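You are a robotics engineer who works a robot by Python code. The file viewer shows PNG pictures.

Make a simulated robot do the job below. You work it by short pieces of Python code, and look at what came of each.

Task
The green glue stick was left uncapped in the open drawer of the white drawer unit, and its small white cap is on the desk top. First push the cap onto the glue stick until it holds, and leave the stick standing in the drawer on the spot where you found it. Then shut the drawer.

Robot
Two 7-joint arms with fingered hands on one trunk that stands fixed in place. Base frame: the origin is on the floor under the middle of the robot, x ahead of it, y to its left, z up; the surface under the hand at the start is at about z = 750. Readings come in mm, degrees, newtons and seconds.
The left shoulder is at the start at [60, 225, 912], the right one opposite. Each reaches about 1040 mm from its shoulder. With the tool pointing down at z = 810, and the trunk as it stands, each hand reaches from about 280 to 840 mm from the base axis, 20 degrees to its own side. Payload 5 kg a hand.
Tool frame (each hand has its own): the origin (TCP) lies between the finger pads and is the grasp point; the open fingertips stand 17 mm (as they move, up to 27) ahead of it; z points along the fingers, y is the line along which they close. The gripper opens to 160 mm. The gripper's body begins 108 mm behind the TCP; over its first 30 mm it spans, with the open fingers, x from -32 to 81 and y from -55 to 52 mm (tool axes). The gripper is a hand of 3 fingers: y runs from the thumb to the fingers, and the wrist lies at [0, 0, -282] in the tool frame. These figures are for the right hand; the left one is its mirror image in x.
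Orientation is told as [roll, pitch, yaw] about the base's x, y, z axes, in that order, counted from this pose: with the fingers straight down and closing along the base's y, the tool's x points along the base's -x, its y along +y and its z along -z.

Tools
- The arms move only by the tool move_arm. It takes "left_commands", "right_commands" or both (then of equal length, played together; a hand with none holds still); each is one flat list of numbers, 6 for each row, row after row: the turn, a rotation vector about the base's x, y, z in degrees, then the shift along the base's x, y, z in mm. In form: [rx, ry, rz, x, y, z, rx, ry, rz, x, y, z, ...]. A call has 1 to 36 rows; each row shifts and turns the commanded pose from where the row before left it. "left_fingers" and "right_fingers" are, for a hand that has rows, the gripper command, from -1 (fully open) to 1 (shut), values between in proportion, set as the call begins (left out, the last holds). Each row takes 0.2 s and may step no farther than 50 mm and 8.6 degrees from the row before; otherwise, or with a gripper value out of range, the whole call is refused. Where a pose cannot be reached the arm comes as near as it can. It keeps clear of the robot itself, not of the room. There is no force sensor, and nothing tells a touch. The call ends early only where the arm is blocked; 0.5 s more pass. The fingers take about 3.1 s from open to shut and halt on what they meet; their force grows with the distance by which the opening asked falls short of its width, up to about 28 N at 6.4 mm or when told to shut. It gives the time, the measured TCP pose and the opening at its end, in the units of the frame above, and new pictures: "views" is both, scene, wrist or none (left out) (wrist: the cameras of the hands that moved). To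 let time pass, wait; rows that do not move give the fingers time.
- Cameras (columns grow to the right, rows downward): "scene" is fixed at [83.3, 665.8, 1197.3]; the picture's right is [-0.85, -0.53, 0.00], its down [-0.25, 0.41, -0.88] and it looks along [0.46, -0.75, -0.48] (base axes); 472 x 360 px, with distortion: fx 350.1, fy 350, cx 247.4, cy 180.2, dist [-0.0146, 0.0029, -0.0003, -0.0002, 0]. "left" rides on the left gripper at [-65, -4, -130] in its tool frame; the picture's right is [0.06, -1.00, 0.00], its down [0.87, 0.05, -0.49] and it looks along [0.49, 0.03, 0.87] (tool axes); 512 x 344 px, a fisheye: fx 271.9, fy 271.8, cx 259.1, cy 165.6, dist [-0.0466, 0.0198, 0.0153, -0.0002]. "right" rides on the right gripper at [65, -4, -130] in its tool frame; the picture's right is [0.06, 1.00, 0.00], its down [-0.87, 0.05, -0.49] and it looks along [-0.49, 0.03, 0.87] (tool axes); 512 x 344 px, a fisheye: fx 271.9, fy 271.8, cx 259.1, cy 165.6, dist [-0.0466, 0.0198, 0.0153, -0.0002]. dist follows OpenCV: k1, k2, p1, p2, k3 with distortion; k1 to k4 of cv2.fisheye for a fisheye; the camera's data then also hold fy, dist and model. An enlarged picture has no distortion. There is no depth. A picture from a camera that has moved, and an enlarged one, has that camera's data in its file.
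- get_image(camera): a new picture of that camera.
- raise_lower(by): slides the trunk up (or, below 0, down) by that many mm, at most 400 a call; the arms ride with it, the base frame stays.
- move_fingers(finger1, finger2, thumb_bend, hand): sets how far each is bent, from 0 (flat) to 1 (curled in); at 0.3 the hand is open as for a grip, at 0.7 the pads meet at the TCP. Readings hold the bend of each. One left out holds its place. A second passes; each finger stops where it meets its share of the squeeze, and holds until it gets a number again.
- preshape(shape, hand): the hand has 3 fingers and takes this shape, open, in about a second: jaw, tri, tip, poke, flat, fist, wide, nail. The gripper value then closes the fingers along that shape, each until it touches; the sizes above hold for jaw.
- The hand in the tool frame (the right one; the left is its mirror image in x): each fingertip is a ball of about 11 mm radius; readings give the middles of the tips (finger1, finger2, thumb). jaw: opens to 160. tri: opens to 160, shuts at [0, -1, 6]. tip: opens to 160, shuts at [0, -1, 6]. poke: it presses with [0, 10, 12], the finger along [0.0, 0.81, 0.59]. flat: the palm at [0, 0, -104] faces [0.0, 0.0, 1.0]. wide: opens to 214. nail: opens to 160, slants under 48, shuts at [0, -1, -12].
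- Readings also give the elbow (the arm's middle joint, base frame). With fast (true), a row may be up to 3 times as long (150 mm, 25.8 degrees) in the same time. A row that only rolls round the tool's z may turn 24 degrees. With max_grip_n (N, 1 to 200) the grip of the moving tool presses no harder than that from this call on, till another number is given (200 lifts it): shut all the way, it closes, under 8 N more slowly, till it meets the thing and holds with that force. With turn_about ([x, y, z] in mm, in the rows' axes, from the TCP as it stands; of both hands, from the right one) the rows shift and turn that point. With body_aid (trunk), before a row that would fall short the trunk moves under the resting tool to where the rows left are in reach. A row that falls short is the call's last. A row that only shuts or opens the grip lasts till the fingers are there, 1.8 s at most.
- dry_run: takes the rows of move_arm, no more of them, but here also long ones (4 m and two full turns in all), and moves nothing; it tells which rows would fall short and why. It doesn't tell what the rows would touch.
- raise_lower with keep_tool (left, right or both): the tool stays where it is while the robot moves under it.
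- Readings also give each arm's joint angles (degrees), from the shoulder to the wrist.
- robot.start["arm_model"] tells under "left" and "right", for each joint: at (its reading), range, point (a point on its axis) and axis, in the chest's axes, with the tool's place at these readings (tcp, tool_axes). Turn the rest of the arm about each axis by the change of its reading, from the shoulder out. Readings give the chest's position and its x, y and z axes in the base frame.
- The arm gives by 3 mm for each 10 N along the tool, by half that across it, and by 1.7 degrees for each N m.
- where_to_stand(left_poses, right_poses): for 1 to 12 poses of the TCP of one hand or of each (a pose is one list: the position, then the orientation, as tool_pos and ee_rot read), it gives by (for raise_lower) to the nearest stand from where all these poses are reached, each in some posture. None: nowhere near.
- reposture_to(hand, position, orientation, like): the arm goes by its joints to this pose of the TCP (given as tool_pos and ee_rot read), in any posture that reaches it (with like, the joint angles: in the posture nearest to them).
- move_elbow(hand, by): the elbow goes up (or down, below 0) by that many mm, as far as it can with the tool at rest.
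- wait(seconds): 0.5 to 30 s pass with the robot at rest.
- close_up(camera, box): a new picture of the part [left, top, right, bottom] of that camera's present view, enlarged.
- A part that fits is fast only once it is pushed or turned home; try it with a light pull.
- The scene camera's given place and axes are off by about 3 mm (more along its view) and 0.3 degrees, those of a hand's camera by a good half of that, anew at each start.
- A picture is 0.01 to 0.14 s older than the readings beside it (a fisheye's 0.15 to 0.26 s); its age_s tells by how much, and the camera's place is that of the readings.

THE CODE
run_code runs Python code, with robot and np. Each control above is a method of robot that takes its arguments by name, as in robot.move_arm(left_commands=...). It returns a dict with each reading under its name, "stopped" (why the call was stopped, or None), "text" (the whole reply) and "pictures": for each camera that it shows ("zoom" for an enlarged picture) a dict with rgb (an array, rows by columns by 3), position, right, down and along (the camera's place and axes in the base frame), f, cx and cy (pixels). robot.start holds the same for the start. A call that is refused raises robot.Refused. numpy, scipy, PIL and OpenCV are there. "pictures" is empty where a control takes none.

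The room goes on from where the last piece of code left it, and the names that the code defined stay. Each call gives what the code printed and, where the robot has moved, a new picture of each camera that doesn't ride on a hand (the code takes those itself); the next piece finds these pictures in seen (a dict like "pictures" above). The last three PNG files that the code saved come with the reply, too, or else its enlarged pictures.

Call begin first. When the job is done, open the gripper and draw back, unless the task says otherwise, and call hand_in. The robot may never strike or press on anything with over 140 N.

Request:
begin()

```text
The code runs in /workdir/runs/start0.
t: 0.0
left_tool_pos: [549.3, 150.8, 996.0]
left_ee_rot: [0.0, -0.1, 0.0]
left_grip_width: 159.9
left_shape: jaw
left_bend: [0.3, 0.3, 0.3]
left_fingertips: [[-14.8, 91.1, 5.7], [14.4, 90.7, 5.9], [0.4, -92.3, 4.4]]
left_joint angles: [-27.0, 20.2, -7.0, 83.5, -47.6, 100.9, 81.9]
left_elbow: [215.3, 279.1, 1277.1]
right_tool_pos: [586.1, -381.0, 973.4]
right_ee_rot: [0.0, 0.0, 0.0]
right_grip_width: 159.7
right_shape: jaw
right_bend: [0.3, 0.3, 0.3]
right_fingertips: [[14.7, 90.3, 6.6], [-14.8, 90.1, 7.2], [-0.3, -92.4, 5.8]]
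right_joint angles: [6.3, 19.7, 4.5, 74.9, -53.6, 102.6, -122.3]
right_elbow: [232.6, -365.5, 1250.7]
trunk travel left (down, up): [-300.0, 290.0]
chest position: [0.3, -0.1, 911.3]
chest axes: [[1.0, 0.0002, -0.0001], [-0.0002, 1.0, 0.0], [0.0001, 0.0, 1.0]]
at 0 s; pictures: scene
```

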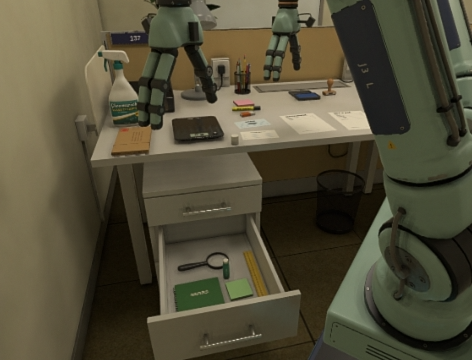

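```python
from PIL import Image
import cv2
def save(p,name,scale=1):
    im=Image.fromarray(p['rgb'])
    if scale!=1: im=im.resize((int(im.width*scale),int(im.height*scale)),Image.BICUBIC)
    im.save(name)
print(robot.start.keys())
print(robot.start['arm_model'])
z=robot.close_up(camera='scene',box=[160,215,300,325]); print(z['text'])
print({k:v for k,v in z['pictures']['zoom'].items() if k!='rgb'}, z['pictures']['zoom']['rgb'].shape)
save(z['pictures']['zoom'],'a.png')
z2=robot.close_up(camera='scene',box=[190,100,290,170]); save(z2['pictures']['zoom'],'b.png')
l=robot.get_image(camera='left'); save(l['pictures']['left'],'c.png',2)
print({k:v for k,v in l['pictures']['left'].items() if k!='rgb'})
```

```text
dict_keys(['stopped', 'text', 't', 'left_tool_pos', 'left_ee_rot', 'left_grip_width', 'left_shape', 'left_bend', 'left_fingertips', 'left_joint angles', 'left_elbow', 'right_tool_pos', 'right_ee_rot', 'right_grip_width', 'right_shape', 'right_bend', 'right_fingertips', 'right_joint angles', 'right_elbow', 'trunk travel left (down, up)', 'chest position', 'chest axes', 'pictures', 'arm_model'])
{'left': {'at': [-26.97, 20.23, -7.03, 83.54, -47.64, 100.88, 81.89], 'range': [[-129.0, 129.0], [-84.0, 118.0], [-147.0, 147.0], [2.0, 147.0], [-164.0, 164.0], [-164.0, 164.0], [-172.0, 172.0]], 'point': [[59.9, 166.3, -160.4], [59.9, 224.9, 0.1], [97.1, 245.9, 112.8], [218.2, 278.9, 367.4], [329.6, 243.4, 392.2], [549.3, 149.8, 366.2], [549.4, 149.8, 296.2]], 'axis': [[-0.0001, 0.3429, 0.9394], [0.4535, 0.8372, -0.3056], [-0.3082, -0.1745, -0.9352], [0.3477, 0.8944, -0.2814], [-0.9146, 0.3897, 0.1084], [-0.1224, 0.8573, 0.5], [-0.0002, 0.0001, 1.0]], 'slides': [False, False, False, False, False, False, False], 'tcp': [549.4, 149.7, 84.4], 'tool_axes': [[-1.0, -0.0002, -0.0001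], [-0.0002, 1.0, -0.0001], [0.0002, -0.0001, -1.0]]}, 'right': {'at': [6.28, 19.66, 4.46, 74.94, -53.61, 102.63, -122.28], 'range': [[-129.0, 129.0], [-84.0, 118.0], [-147.0, 147.0], [2.0, 147.0], [-164.0, 164.0], [-164.0, 164.0], [-172.0, 172.0]], 'point': [[59.9, -166.2, -160.3], [59.9, -224.8, 0.1], [100.2, -267.8, 105.2], [230.9, -364.8, 337.8], [346.5, -379.7, 364.1], [585.9, -380.9, 343.4], [585.9, -380.9, 273.4]], 'axis': [[0.0001, 0.3429, -0.9394], [0.1093, 0.9338, 0.3408], [0.3343, -0.3574, 0.8721], [0.0362, 0.9295, 0.3671], [0.9963, -0.0048, -0.086], [0.4624, 0.7322, -0.5001], [0.0001, 0.0, -1.0]], 'slides': [False, False, False, False, False, False, False], 'tcp': [586.0, -380.8, 61.7], 'tool_axes': [[-1.0, -0.0001, -0.0001], [-0.0001, 1.0, 0.0], [0.0001, 0.0, -1.0]]}}
3.23 times; it has an f, cx and cy of its own
{'position': array([  83.3,  665.8, 1197.3]), 'right': array([-0.8492, -0.5281,  0.    ]), 'down': array([-0.2532,  0.4072, -0.8775]), 'along': array([ 0.4634, -0.7452, -0.4795]), 'f': 1131.4, 'cx': 292.2, 'cy': -112.7, 'age_s': 0.044} (357, 472, 3)
{'position': array([ 614.6,  145.9, 1125.1]), 'right': array([-6.160e-02, -9.981e-01,  4.000e-04]), 'down': array([-0.869 ,  0.0539,  0.4919]), 'along': array([-0.491 ,  0.0299, -0.8707]), 'f': 271.9, 'cx': 259.1, 'cy': 165.6, 'fy': 271.8, 'dist': array([-0.0466,  0.0198,  0.0153, -0.0002]), 'model': 'fisheye', 'age_s': 0.179}
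at 0 s; pictures: a.png, b.png, c.png
```

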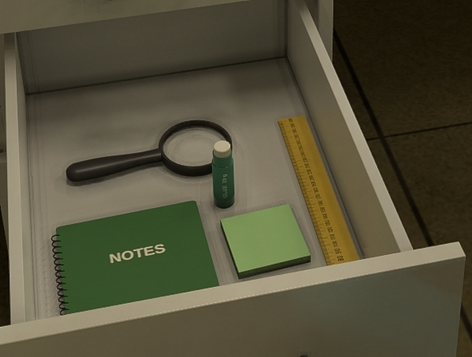

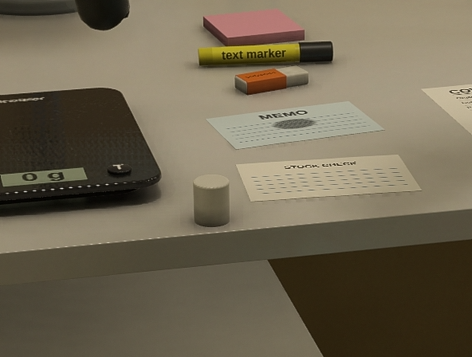

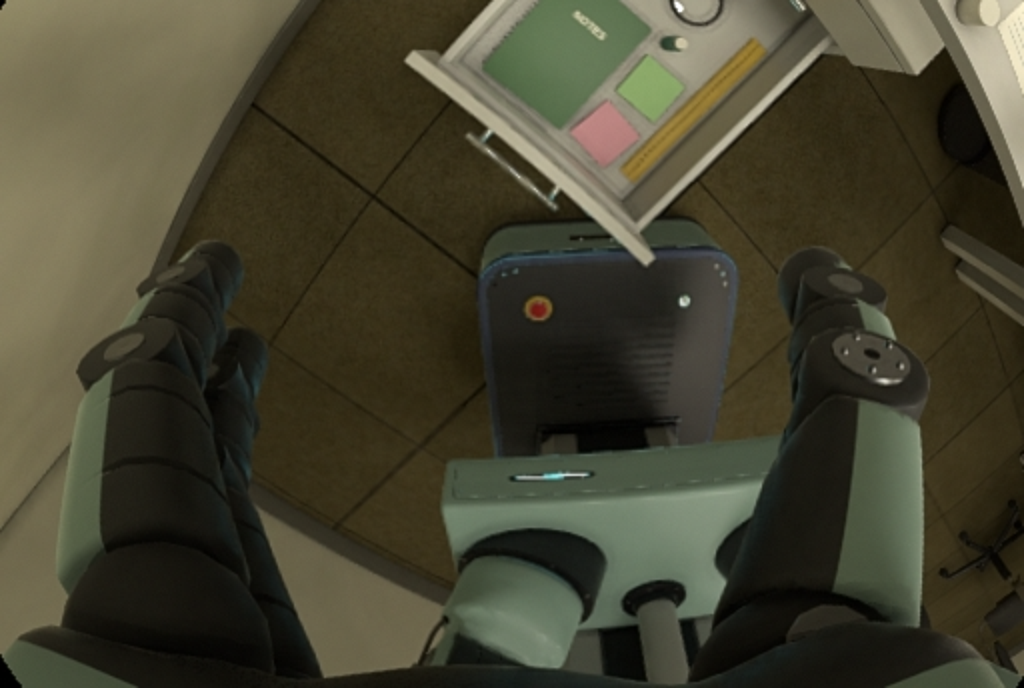

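```python
from scipy.spatial.transform import Rotation as Rot
np.set_printoptions(precision=2,suppress=True)
def ray(p,u,v):
    f=p['f']; fy=p.get('fy',f)
    K=np.array([[f,0,p['cx']],[0,fy,p['cy']],[0,0,1.]])
    pt=np.array([[[u,v]]],float)
    if 'dist' in p and p['dist'] is not None:
        if p.get('model')=='fisheye':
            n=cv2.fisheye.undistortPoints(pt,K,np.array(p['dist'],float))[0,0]
        else:
            n=cv2.undistortPoints(pt,K,np.array(p['dist'],float))[0,0]
    else: n=np.array([(u-p['cx'])/f,(v-p['cy'])/fy])
    d=n[0]*np.array(p['right'])+n[1]*np.array(p['down'])+np.array(p['along'])
    return np.array(p['position'],float),d/np.linalg.norm(d)
def proj(p,X):
    X=np.array(X,float)-p['position']
    c=np.array([X@p['right'],X@p['down'],X@p['along']])
    f=p['f']; fy=p.get('fy',f)
    K=np.array([[f,0,p['cx']],[0,fy,p['cy']],[0,0,1.]])
    if 'dist' in p and p['dist'] is not None:
        if p.get('model')=='fisheye':
            return cv2.fisheye.projectPoints(c.reshape(1,1,3),np.zeros(3),np.zeros(3),K,np.array(p['dist'],float))[0].ravel()
        return cv2.projectPoints(c.reshape(1,1,3),np.zeros(3),np.zeros(3),K,np.array(p['dist'],float))[0].ravel()
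    return np.array([f*c[0]/c[2]+p['cx'],fy*c[1]/c[2]+p['cy']])
def onz(p,u,v,z):
    o,d=ray(p,u,v); return o+d*(z-o[2])/d[2]
def tri(*rs):
    A=np.zeros((3,3));b=np.zeros(3)
    for o,d in rs:
        M=np.eye(3)-np.outer(d,d);A+=M;b+=M@o
    X=np.linalg.solve(A,b)
    return X,[round(float(np.linalg.norm(np.cross(X-o,d))),2) for o,d in rs]
L0=l['pictures']['left']; Z1=z['pictures']['zoom']; Z2=z2['pictures']['zoom']; S0=robot.start['pictures']['scene']
print('stick top',tri(ray(L0,682/2,44/2),ray(Z1,222,146)))
print('stick bot',tri(ray(L0,667/2,43/2),ray(Z1,224,203)))
print('cap top',tri(ray(L0,988/2,12/2),ray(Z2,211,181)))
r=robot.get_image(camera='right'); save(r['pictures']['right'],'c.png',2); R0=r['pictures']['right']
save(S0,'a.png',2.5)
zz=robot.close_up(camera='left',box=[200,0,420,150]); save(zz['pictures']['zoom'],'b.png',2); Z3=zz['pictures']['zoom']
```

```text
stick top (array([630.09, -76.1 , 384.27]), [1.75, 1.75])
stick bot (array([631.94, -77.7 , 300.82]), [1.42, 1.42])
cap top (array([ 686.31, -228.61,  776.92]), [2.42, 2.42])
at 0 s; pictures: c.png, a.png, b.png
```

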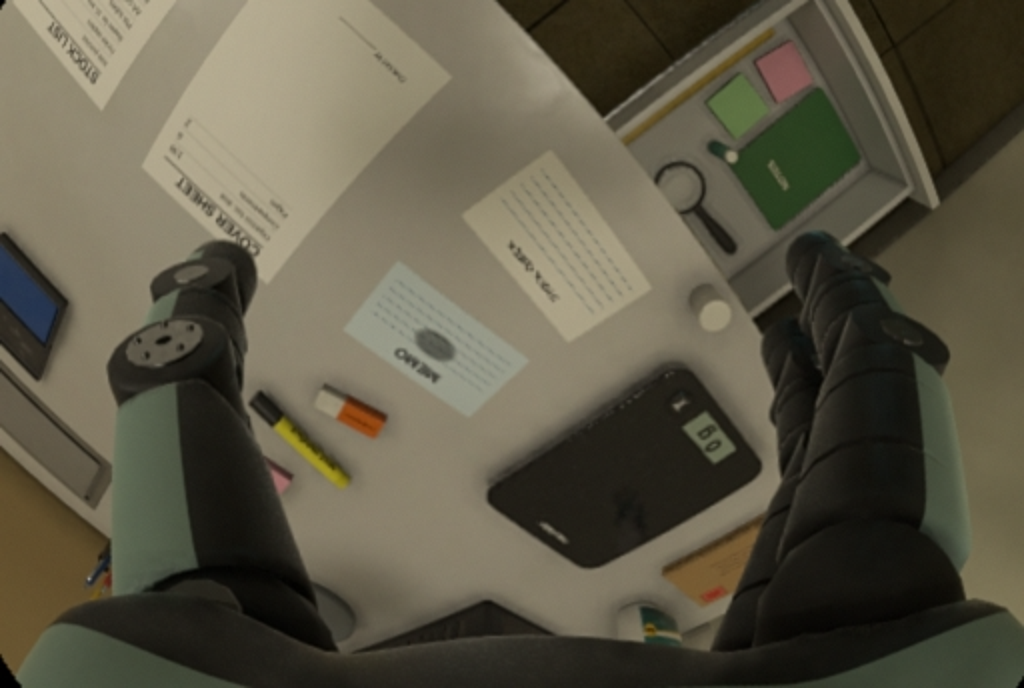

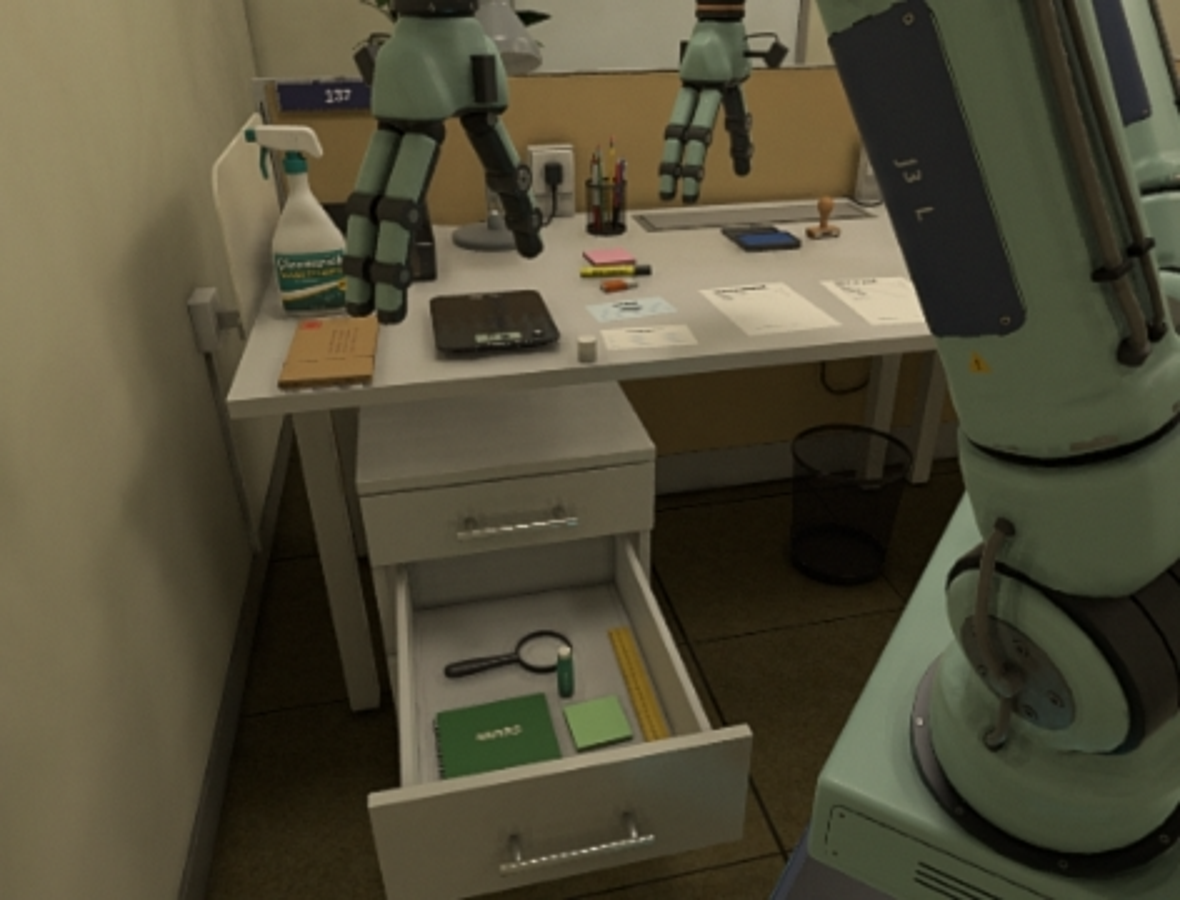

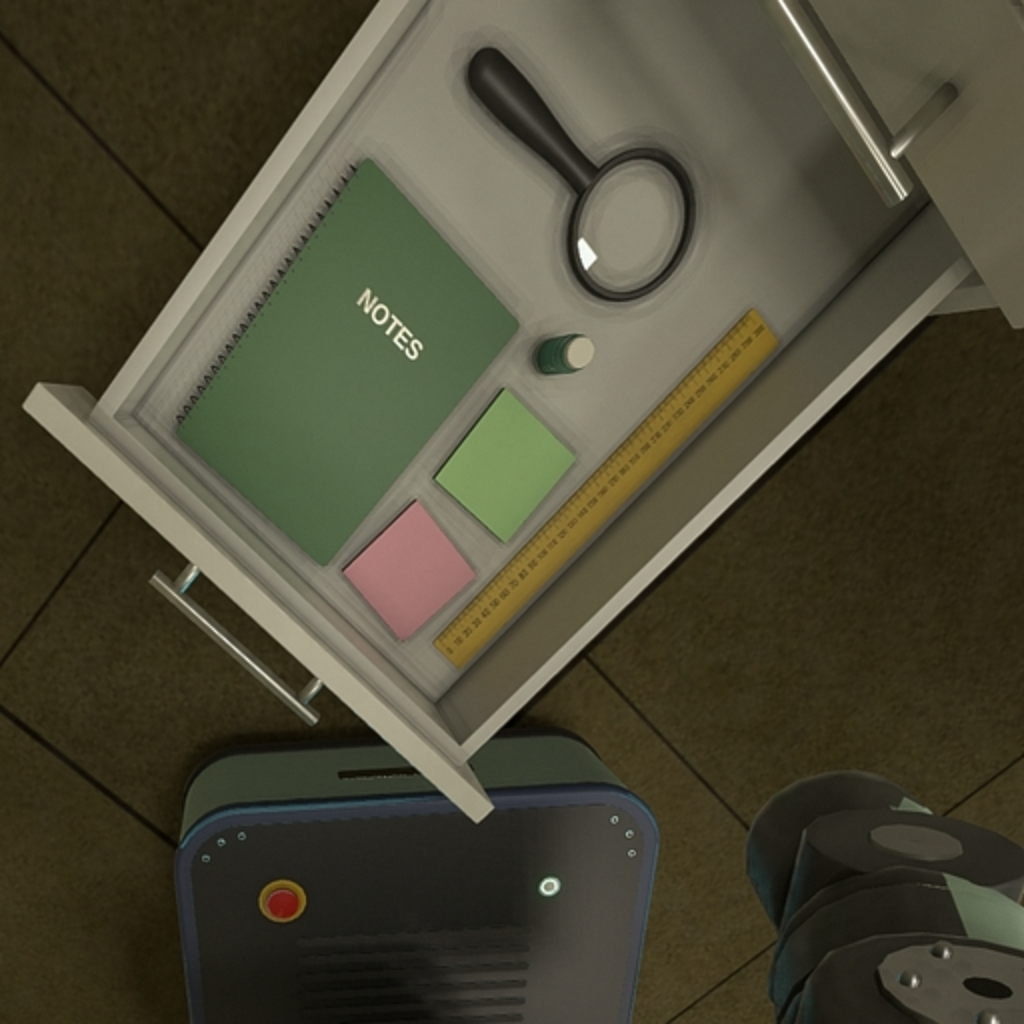

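```python
def zoom(cam,box,name=None,scale=1):
    p=robot.close_up(camera=cam,box=[int(round(b)) for b in box])['pictures']['zoom']
    if name: save(p,name,scale)
    return p
Za=zoom('right',[325,125,385,185],'a.png',1.5)
Zb=zoom('right',[335,50,395,110],'b.png',1.5)
Zc=zoom('scene',[186,242,266,302],'c.png',2)
print(Za['rgb'].shape,Zb['rgb'].shape,Zc['rgb'].shape, Za['f'], Zc['f'])
# drawer corners
print('front top left outer',tri(ray(Z3,24/2,405/2),ray(S0,369/2.5,808/2.5)))
print('front top left inner',tri(ray(Z3,39/2,383/2),ray(S0,369/2.5,794/2.5)))
print('front top right outer',tri(ray(Z3,477/2,822/2),ray(S0,752/2.5,735/2.5)))
print('front top right inner',tri(ray(Z3,494/2,808/2),ray(S0,747/2.5,725/2.5)))
print('handle l',tri(ray(Z3,154/2,577/2),ray(S0,501/2.5,869/2.5)))
print('handle r',tri(ray(Z3,316/2,720/2),ray(S0,653/2.5,838/2.5)))
print('upper handle r',tri(ray(Z3,902/2,199/2),ray(S0,577/2.5,521/2.5)))
print('desk edge',onz(R0,497/2,0,750),onz(R0,607/2,125/2,750),onz(R0,760/2,330/2,750), onz(S0,228/2.5,402/2.5,750),onz(S0,930/2.5,337/2.5,750))
```

```text
(512, 512, 3) (512, 512, 3) (357, 472, 3) 1910.0 2060.9
front top left outer (array([621.5 , 283.7 , 446.95]), [0.44, 0.44])
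front top left inner (array([632.7 , 272.15, 449.08]), [0.62, 0.62])
front top right outer (array([327.32, -11.18, 451.4 ]), [1.37, 1.37])
front top right inner (array([338.18, -22.95, 450.91]), [1.98, 1.98])
handle l (array([504.4 , 222.75, 364.58]), [0.91, 0.91])
handle r (array([386.99, 103.6 , 363.52]), [1.09, 1.09])
upper handle r (array([ 685.89, -195.13,  510.26]), [2.41, 2.41])
desk edge [ 484.84 -400.16  750.  ] [ 562.83 -324.19  750.  ] [ 706.75 -177.29  750.  ] [973.46 113.83 750.  ] [ 320.01 -541.54  750.  ]
at 0 s; pictures: a.png, b.png, c.png
```

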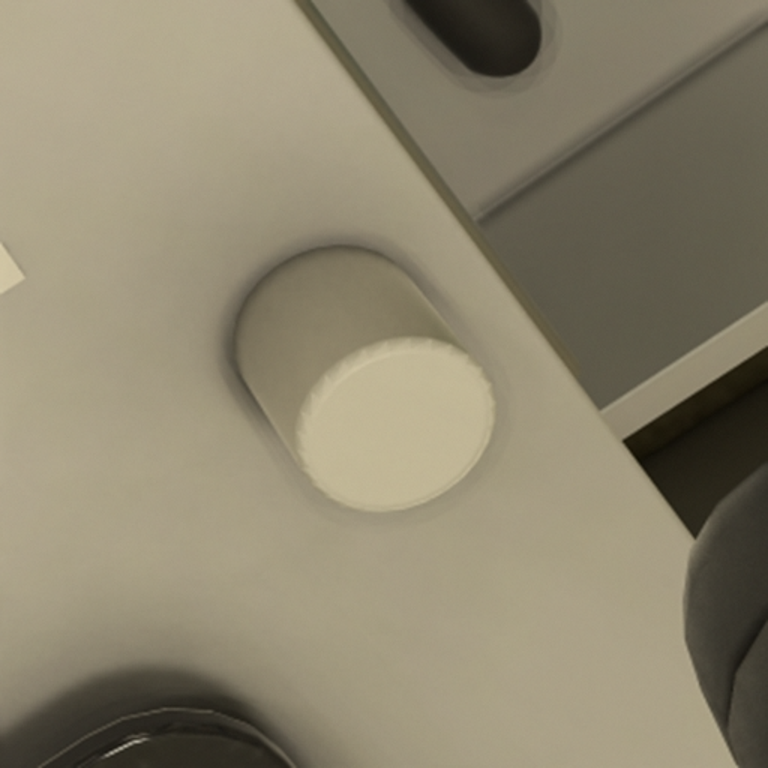

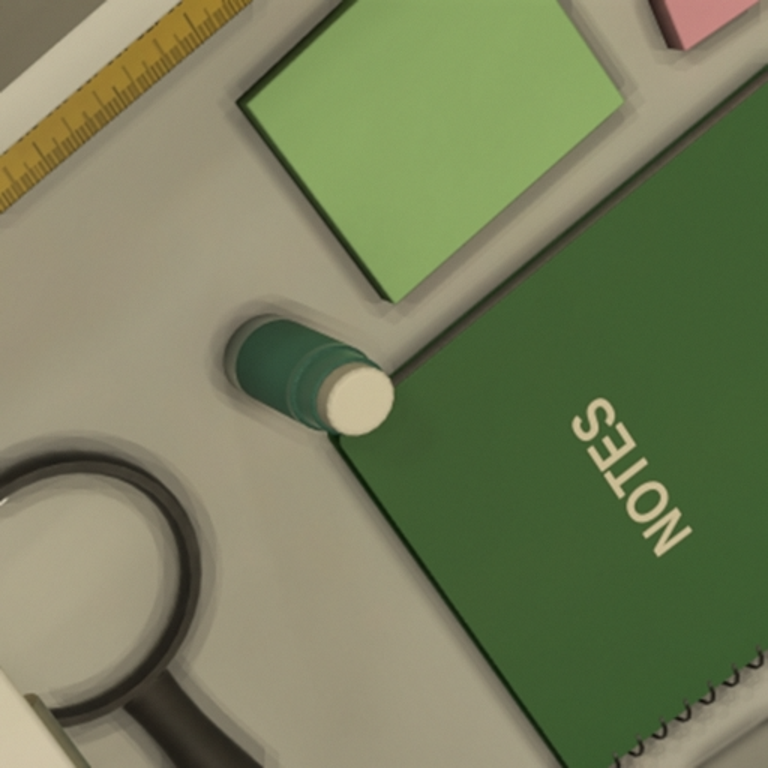

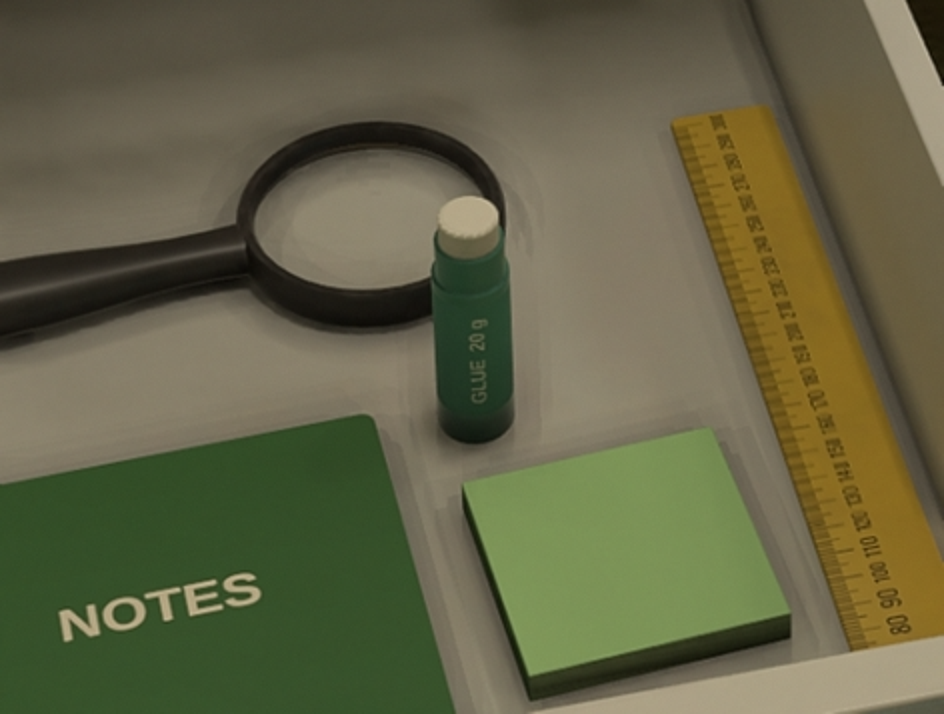

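```python
print('cap top',tri(ray(Za,396/1.5,424/1.5),ray(Z2,211.3,181)))
print('cap bot',tri(ray(Za,327/1.5,334/1.5),ray(Z2,212,219.5)))
print('stick top',tri(ray(Zb,360/1.5,399/1.5),ray(Zc,468/2,216/2),ray(Z3,580/2,351/2)))
print('stick bot',tri(ray(Zb,270/1.5,360/1.5),ray(Zc,477/2,417/2),ray(Z3,553/2,356/2)))
print('green note corner',tri(ray(Zb,396/1.5,302/1.5),ray(Zc,463/2,483/2),ray(Z3,507/2,388/2)))
print(robot.where_to_stand(right_poses=[[686,-228,770,0,0,-45],[686,-228,850,0,0,-45],[630,-76,850,0,0,-45],[630,-76,380,0,0,-45]])['text'])
print(robot.where_to_stand(right_poses=[[630,-76,380,0,0,-45]])['text'])
print(robot.dry_run(right_commands=[0,0,-45,100,153,-100, 0,0,0,0,0,-100, 0,0,0,0,0,100, 0,0,0,-56,152,0, 0,0,0,0,0,-490])['text'])
```

```text
cap top (array([ 687.47, -230.09,  773.41]), [1.91, 1.91])
cap bot (array([ 687.97, -230.16,  744.68]), [1.43, 1.43])
stick top (array([629.77, -76.33, 383.33]), [2.26, 2.22, 0.86])
stick bot (array([629.83, -76.48, 308.1 ]), [1.55, 2.79, 3.8])
green note corner (array([611.65, -44.81, 315.4 ]), [1.61, 2.49, 1.71])
by: 100.0
by: -100.0
every row is in reach
right fingertips at the last pose, as now bent (base frame): [[683.0, -2.0, 377.0], [704.0, -23.0, 377.0], [565.0, -141.0, 379.0]]
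at 0 s; pictures: scene
```

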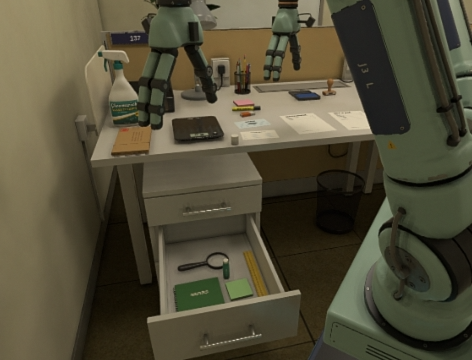

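```python
R_home=np.diag([-1.,1,-1])
st={'r':robot.start}
def Rm(e): return Rot.from_euler('xyz',e,degrees=True).as_matrix()
def toolR(e): return Rm(e)@R_home
cmd={h:[np.array(robot.start[h+'_tool_pos'],float),Rot.from_euler('xyz',[0,0,0],degrees=True)] for h in('left','right')}
def rows_to(h,pos=None,e=None,step=30,rstep=6,n=None,ease=False):
    p0,r0=cmd[h]
    p1=p0.copy() if pos is None else np.array(pos,float)
    r1=r0 if e is None else (e if isinstance(e,Rot) else Rot.from_euler('xyz',e,degrees=True))
    dv=(r1*r0.inv()).as_rotvec(degrees=True); dp=p1-p0
    if n is None: n=max(1,int(np.ceil(max(np.linalg.norm(dp)/step,np.linalg.norm(dv)/rstep))))
    w=np.ones(n)
    if ease: w=np.concatenate([[.25,.6],w,[.6,.25]])
    w=w/w.sum()
    return [list(np.concatenate([dv*k,dp*k])) for k in w],p1,r1
def show(r,h):
    print(h,'t',r['t'],'pos',r[h+'_tool_pos'],'rot',r[h+'_ee_rot'],'w',r[h+'_grip_width'],'stopped',r['stopped'])
def go(h,pos=None,e=None,step=30,rstep=6,n=None,fingers=None,ease=False,quiet=False,**kw):
    rows,p1,r1=rows_to(h,pos,e,step,rstep,n,ease)
    for i in range(0,len(rows),36):
        a={h+'_commands':[float(x) for rw in rows[i:i+36] for x in rw]}
        if fingers is not None: a[h+'_fingers']=fingers
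        r=robot.move_arm(**a,**kw)
        st['r']=r
        if r['stopped']:
            print('STOPPED',r['text']); 
            cmd[h]=[np.array(r[h+'_tool_pos'],float),Rot.from_euler('xyz',r[h+'_ee_rot'],degrees=True)]
            return r
    cmd[h]=[p1,r1]
    if not quiet: show(r,h)
    return r
def pic(cam,name=None,scale=2):
    p=robot.get_image(camera=cam)['pictures'][cam]
    if name: save(p,name,scale)
    return p
def zat(cam,X,half,name=None,scale=1.5):
    p=robot.get_image(camera=cam)['pictures'][cam]
    u,v=proj(p,X); H,W=p['rgb'].shape[:2]
    hw=half*(W/H if cam=='scene' else 1)
    u=min(max(u,hw),W-hw); v=min(max(v,half),H-half)
    return zoom(cam,[u-hw,v-half,u+hw,v+half],name,scale)
r=go('right',[687,-230,880],[0,0,-45],fingers=0.3)
print(r['text'])
P1=pic('right','a.png')
Zd=zat('right',[687.5,-230,765],35,'b.png')
```

```text
right t 2.1 pos [686.5, -228.5, 879.7] rot [-0.3, 0.4, -45.1] w 61.7 stopped None
t: 2.1
left_tool_pos: [549.2, 150.6, 996.0]
left_ee_rot: [0.0, -0.1, 0.0]
left_grip_width: 159.9
left_shape: jaw
left_bend: [0.3, 0.3, 0.3]
left_fingertips: [[-14.8, 91.1, 5.7], [14.4, 90.7, 5.9], [0.4, -92.3, 4.4]]
left_joint angles: [-27.0, 20.2, -7.0, 83.6, -47.6, 100.9, 81.9]
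left_elbow: [215.3, 279.1, 1277.1]
right_tool_pos: [686.5, -228.5, 879.7]
right_ee_rot: [-0.3, 0.4, -45.1]
right_grip_width: 61.7
right_shape: jaw
right_bend: [0.56, 0.56, 0.53]
right_fingertips: [[14.7, 38.8, 5.9], [-15.1, 38.2, 5.9], [0.4, -44.5, 4.5]]
right_joint angles: [-7.0, 38.7, 0.8, 66.1, -49.2, 94.7, -61.0]
right_elbow: [339.1, -291.6, 1194.0]
right joints allow a turn about the tool's z of: [330.0, -110.0]
trunk travel left (down, up): [-300.0, 290.0]
chest position: [0.1, -0.3, 911.3]
chest axes: [[1.0, 0.0, 0.0001], [0.0, 1.0, 0.0002], [-0.0001, -0.0002, 1.0]]
at 2 s; pictures: scene, a.png, b.png
```

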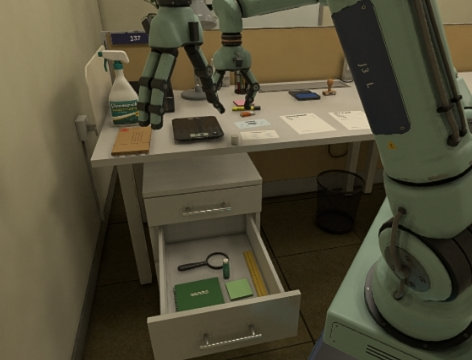

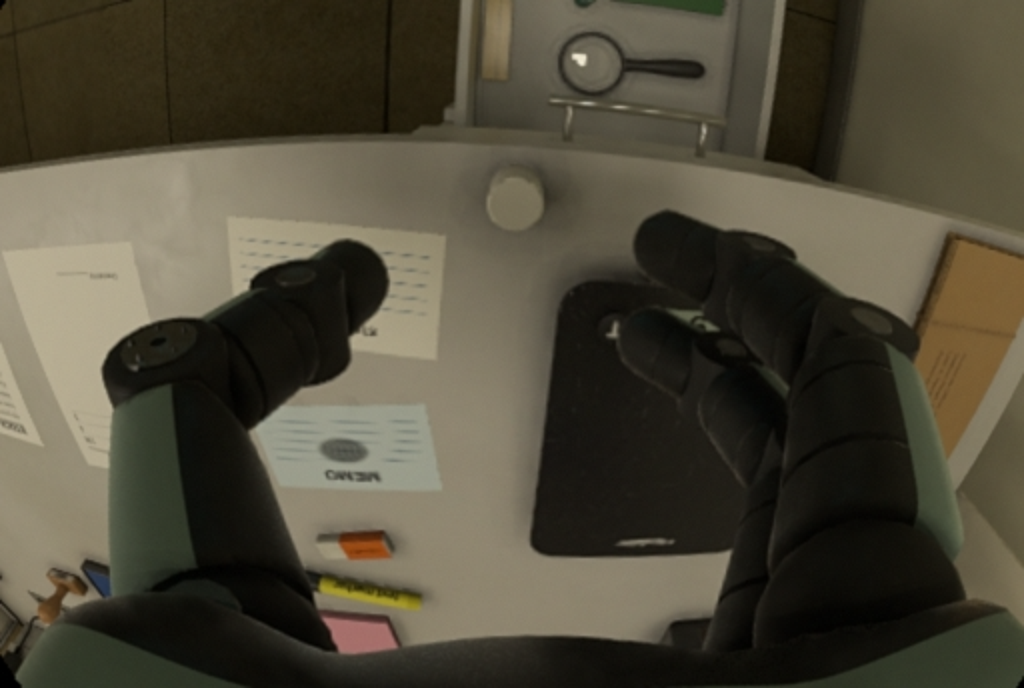

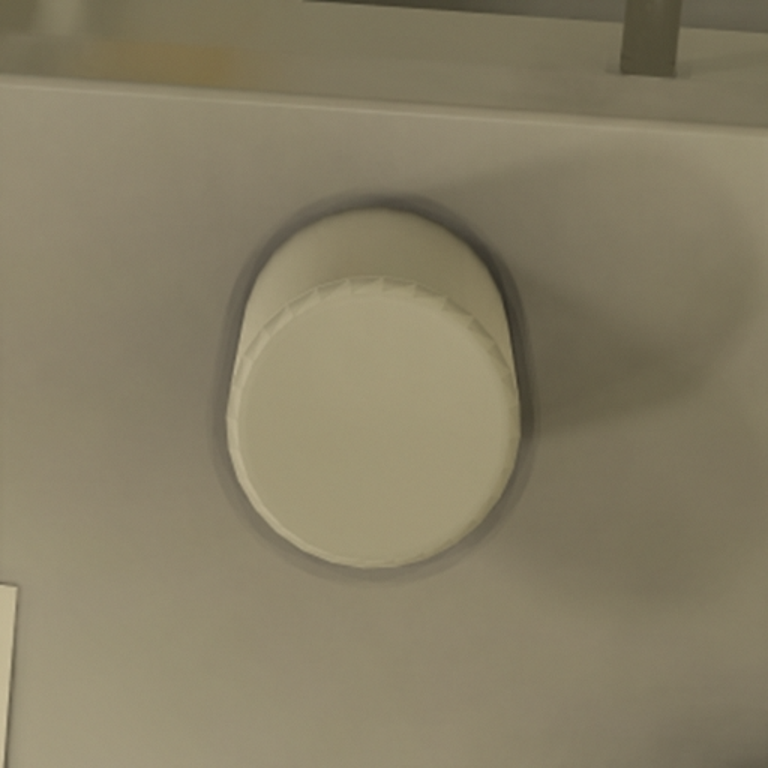

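```python
print('cap top',tri(ray(Za,396/1.5,424/1.5),ray(Zd,374/1.5,425/1.5)))
print('cap top',tri(ray(Za,396/1.5,424/1.5),ray(Zd,374/1.5,425/1.5),ray(Z2,211.3,181)))
def circ(c,rad,ax=(0,0,1),n=72):
    ax=np.array(ax,float);ax/=np.linalg.norm(ax)
    a=np.cross(ax,[1,0,0]);a/=np.linalg.norm(a);b=np.cross(ax,a)
    t=np.linspace(0,2*np.pi,n)
    return np.array(c)+rad*(np.outer(np.cos(t),a)+np.outer(np.sin(t),b))
def overlay(p,circles,name=None,scale=2,pts=()):
    im=cv2.resize(p['rgb'],None,fx=scale,fy=scale,interpolation=cv2.INTER_CUBIC).copy()
    for c in circles:
        for X in circ(*c):
            q=(proj(p,X)+.5)*scale-.5
            cv2.circle(im,(int(round(q[0])),int(round(q[1]))),1,(255,0,0),-1)
    for X in pts:
        q=(proj(p,X)+.5)*scale-.5
        cv2.drawMarker(im,(int(round(q[0])),int(round(q[1]))),(0,255,255),cv2.MARKER_CROSS,12,1)
    if name: Image.fromarray(im).save(name)
    return im
C=tri(ray(Za,396/1.5,424/1.5),ray(Zd,374/1.5,425/1.5))[0]
print(np.linalg.norm(onz(Zd,227/1.5,420/1.5,C[2])-onz(Zd,521/1.5,430/1.5,C[2])))
cs=[(C-[0,0,1],12.6),(C-[0,0,28],12.6)]
overlay(Za,cs,'a.png',1.5);overlay(Zd,cs,'b.png',1.5);overlay(Z2,cs,'c.png',2)
```

```text
cap top (array([ 686.98, -230.48,  771.67]), [0.66, 0.66])
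cap top (array([ 687.38, -230.23,  773.47]), [1.82, 0.25, 2.0])
25.975081504564823
at 2 s; pictures: a.png, b.png, c.png
```

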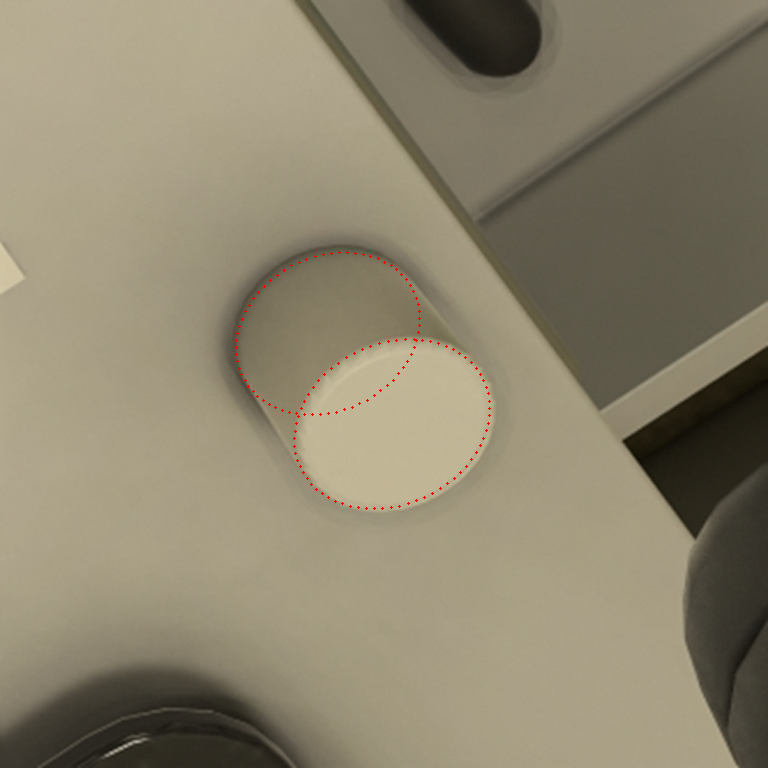

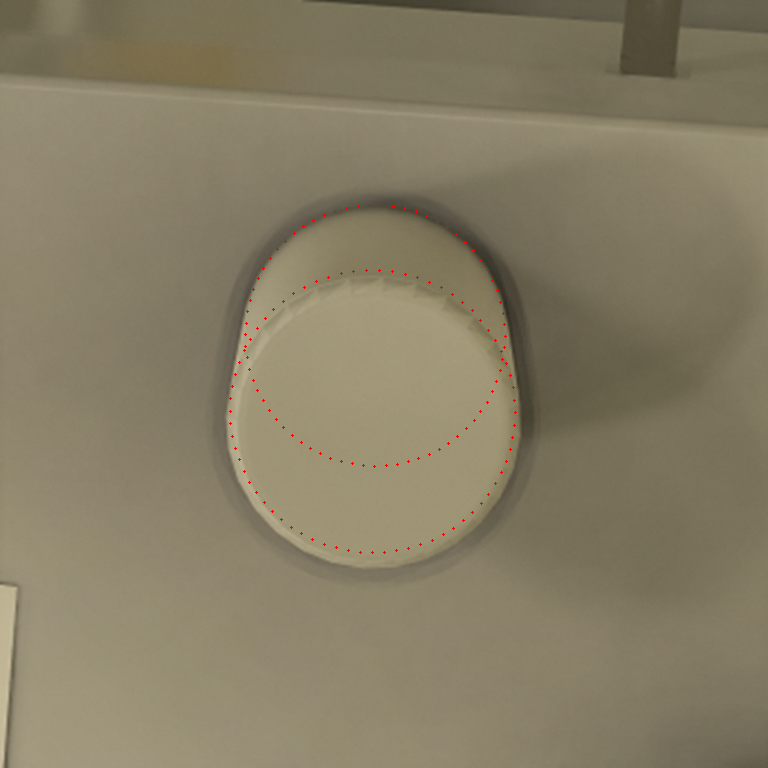

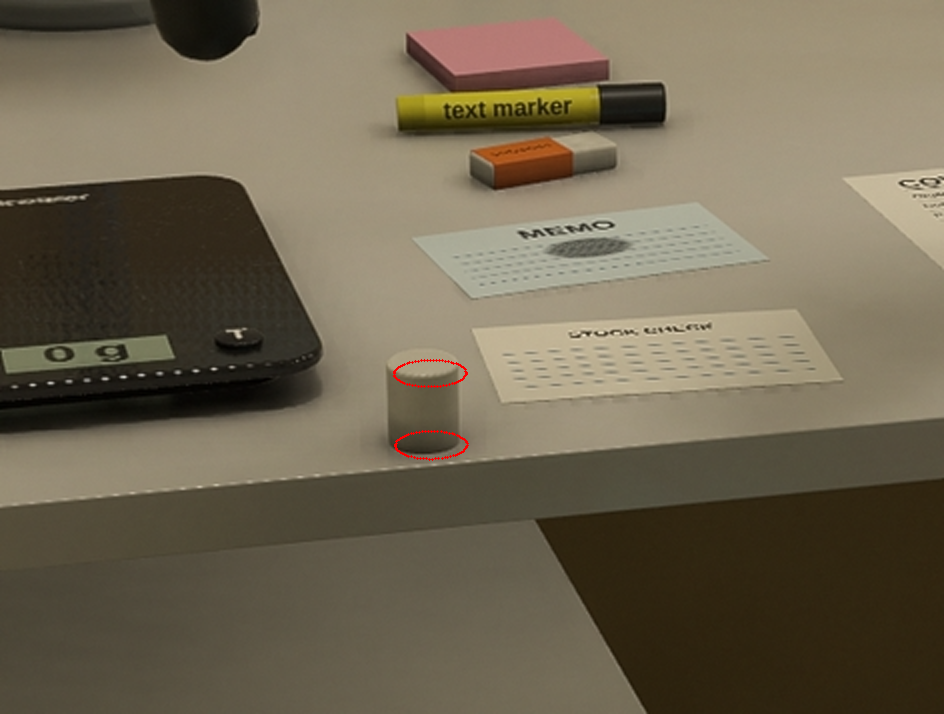

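```python
ims=[];ims2=[]
for sh in ['tri','tip','jaw']:
    robot.preshape(shape=sh,hand='right')
    r=go('right',n=10,fingers=0.68)
    print(sh,r['right_fingertips'],r['right_bend'])
    ims.append(zat('scene',[687,-230,930],32)['rgb'])
    ims2.append(pic('right')['rgb'])
Image.fromarray(np.hstack(ims)).save('a.png');Image.fromarray(np.hstack(ims2)).save('b.png')
```

```text
right t 7.8 pos [686.6, -228.4, 879.8] rot [0.0, 0.3, -45.1] w 25.1 stopped None
tri [[15.9, 23.5, 6.0], [-15.3, 23.4, 6.6], [-0.3, -24.3, 5.1]] [0.64, 0.64, 0.64]
right t 13.6 pos [686.6, -228.4, 879.8] rot [0.0, 0.3, -45.1] w 25.2 stopped None
tip [[15.4, 23.4, 6.4], [-14.8, 23.2, 5.9], [0.4, -24.2, 6.0]] [0.64, 0.64, 0.63]
right t 19.2 pos [686.6, -228.3, 879.8] rot [0.0, 0.3, -45.1] w 26.1 stopped None
jaw [[15.3, 22.5, 6.5], [-15.8, 22.8, 7.1], [-0.1, -25.1, 4.9]] [0.64, 0.64, 0.63]
at 19 s; pictures: scene, a.png, b.png
```

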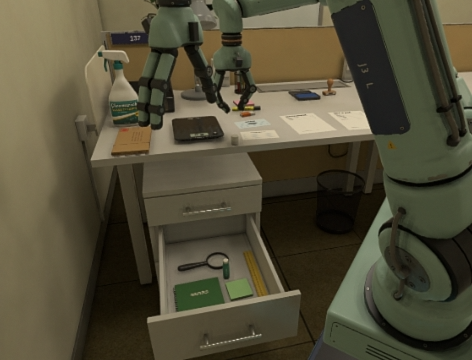

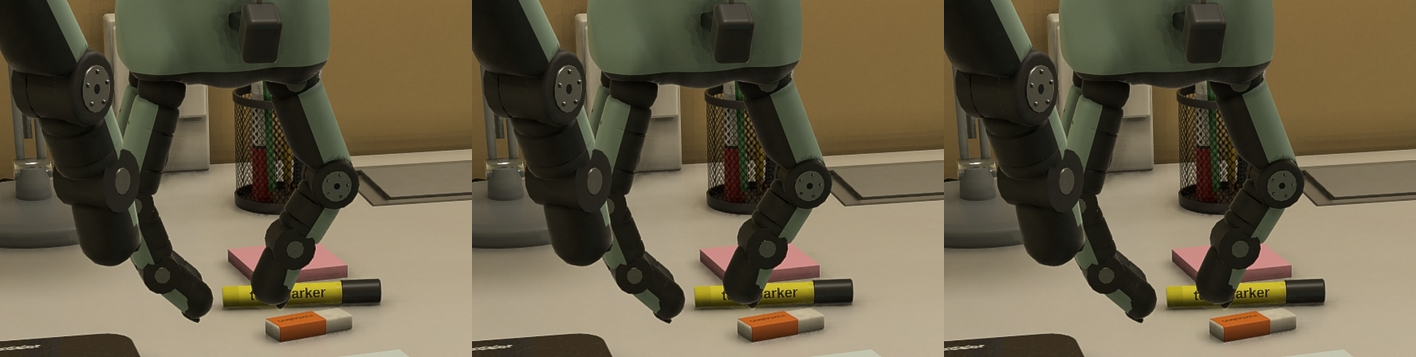

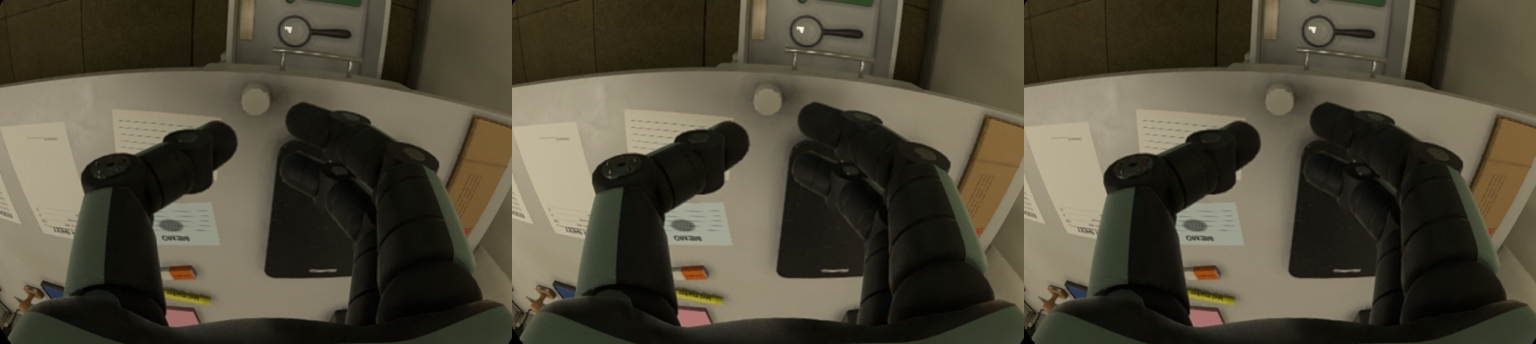

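```python
U=np.array([1,-1,0])/np.sqrt(2); V=np.array([1,1,0])/np.sqrt(2); Zv=np.array([0,0,1.])
def uv(X): X=np.array(X,float); return np.array([X@U,X@V,X[2]])
def xy(u,v,z): return U*u+V*v+Zv*z
C0=np.array([687.2,-230.3,0])
r=go('right',C0+V*70+U*10+[0,0,870],fingers=-0.3); robot.wait(seconds=1.0)
Pa=pic('right'); Ze=zat('right',C0+[0,0,765],55,'a.png',2)
r=go('right',C0-V*70+U*10+[0,0,870]); robot.wait(seconds=0.5)
Pb=pic('right'); Zf=zat('right',C0+[0,0,765],55,'b.png',2)
```

```text
right t 20.3 pos [743.9, -187.0, 869.7] rot [-0.1, 0.4, -45.1] w 77.4 stopped None
right t 22.8 pos [645.6, -289.3, 869.9] rot [-0.1, 0.0, -44.9] w 99.9 stopped None
at 23 s; pictures: scene, a.png, b.png
```

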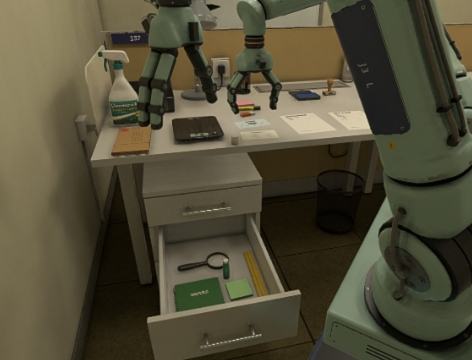

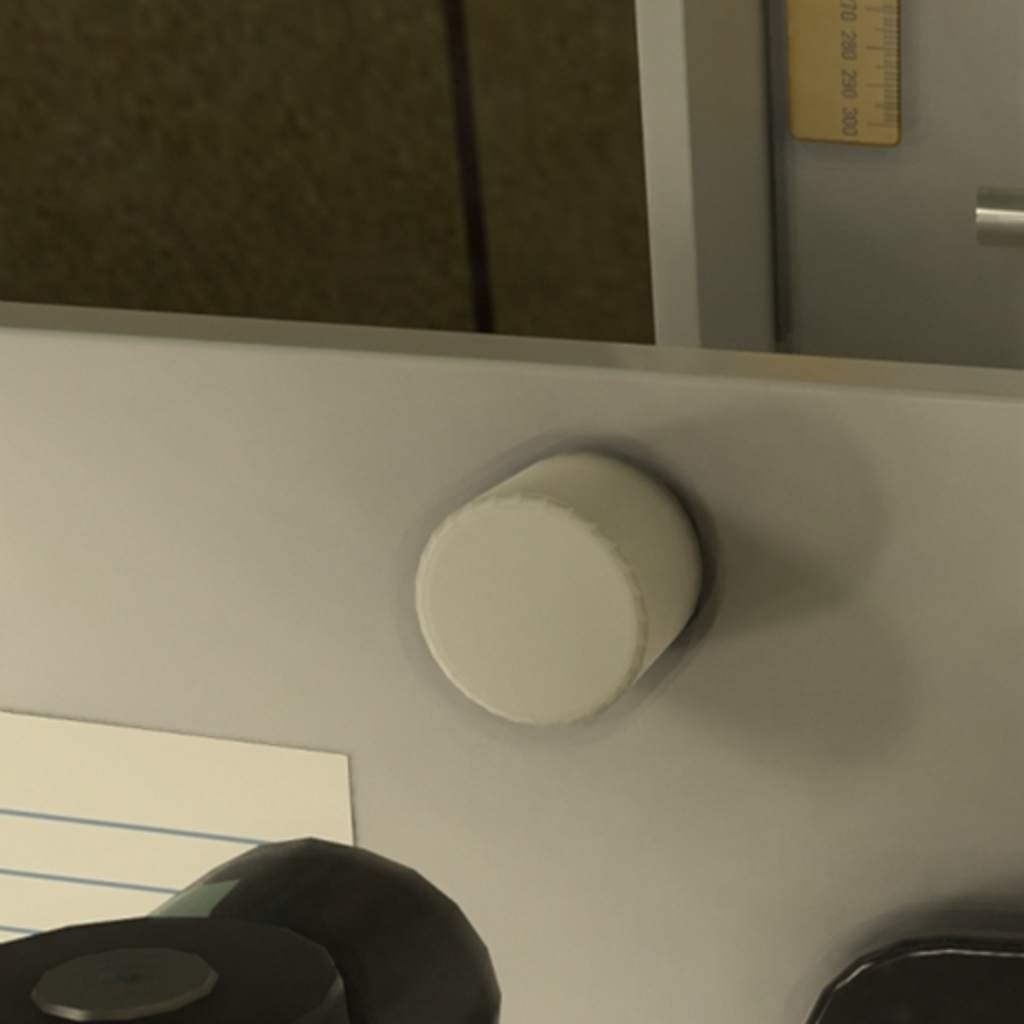

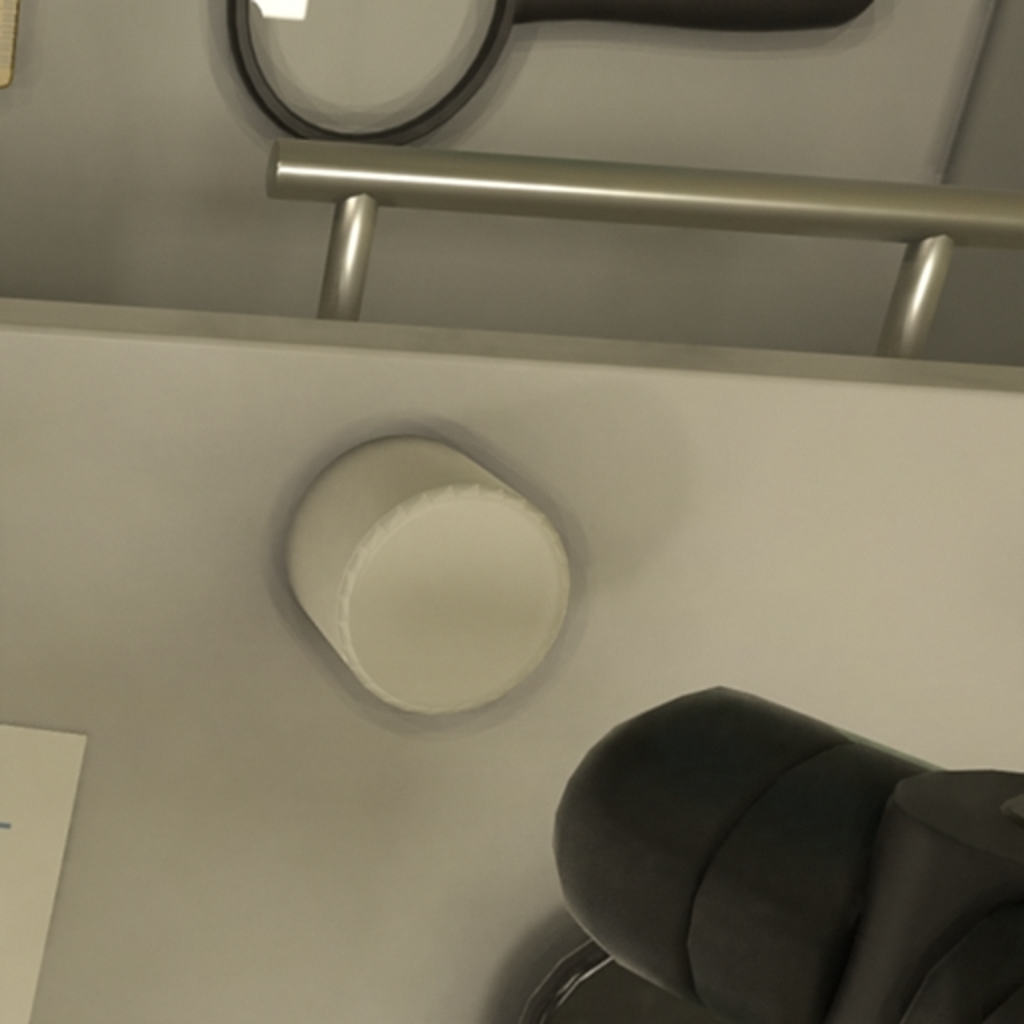

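```python
C,e=tri(ray(Ze,530/2,611/2),ray(Zf,457/2,602/2),ray(Zd,374/1.5,428/1.5),ray(Za,397/1.5,426/1.5));print(C,e,uv(C))
print(tri(ray(Ze,530/2,611/2),ray(Zf,457/2,602/2)))
print('paper corner',tri(ray(Ze,348/2,756/2),ray(Zf,86/2,735/2)))
print('scale',uv(onz(P1,560/2,305/2,765)),uv(onz(P1,590/2,281/2,765)),uv(onz(P1,570/2,287/2,765)),'T',uv(onz(P1,610/2,326/2,767)))
print(np.linalg.norm(onz(Zd,227/1.5,420/1.5,C[2]-1)-onz(Zd,521/1.5,430/1.5,C[2]-1)))
print('upper handle', uv(tri(ray(Ze,977/2,217/2),ray(Zf,272/2,170/2))[0]))
cs=[(C-[0,0,1],12.7),(C-[0,0,29],12.7)]
overlay(Ze,cs,'a.png',1.5);overlay(Zf,cs,'b.png',1.5);_=overlay(Zd,cs,'c.png',1.5)
```

```text
[ 685.96 -231.41  775.77] [1.38, 0.6, 1.59, 1.31] [648.68 321.42 775.77]
(array([ 685.52, -231.47,  778.8 ]), [0.23, 0.23])
paper corner (array([ 680.34, -274.73,  749.43]), [0.4, 0.4])
scale [702.42 348.34 765.  ] [688.13 362.05 765.  ] [692.1  352.39 765.  ] T [711.75 375.21 767.  ]
25.638553218446358
upper handle [620.57 346.12 520.05]
at 23 s; pictures: a.png, b.png, c.png
```

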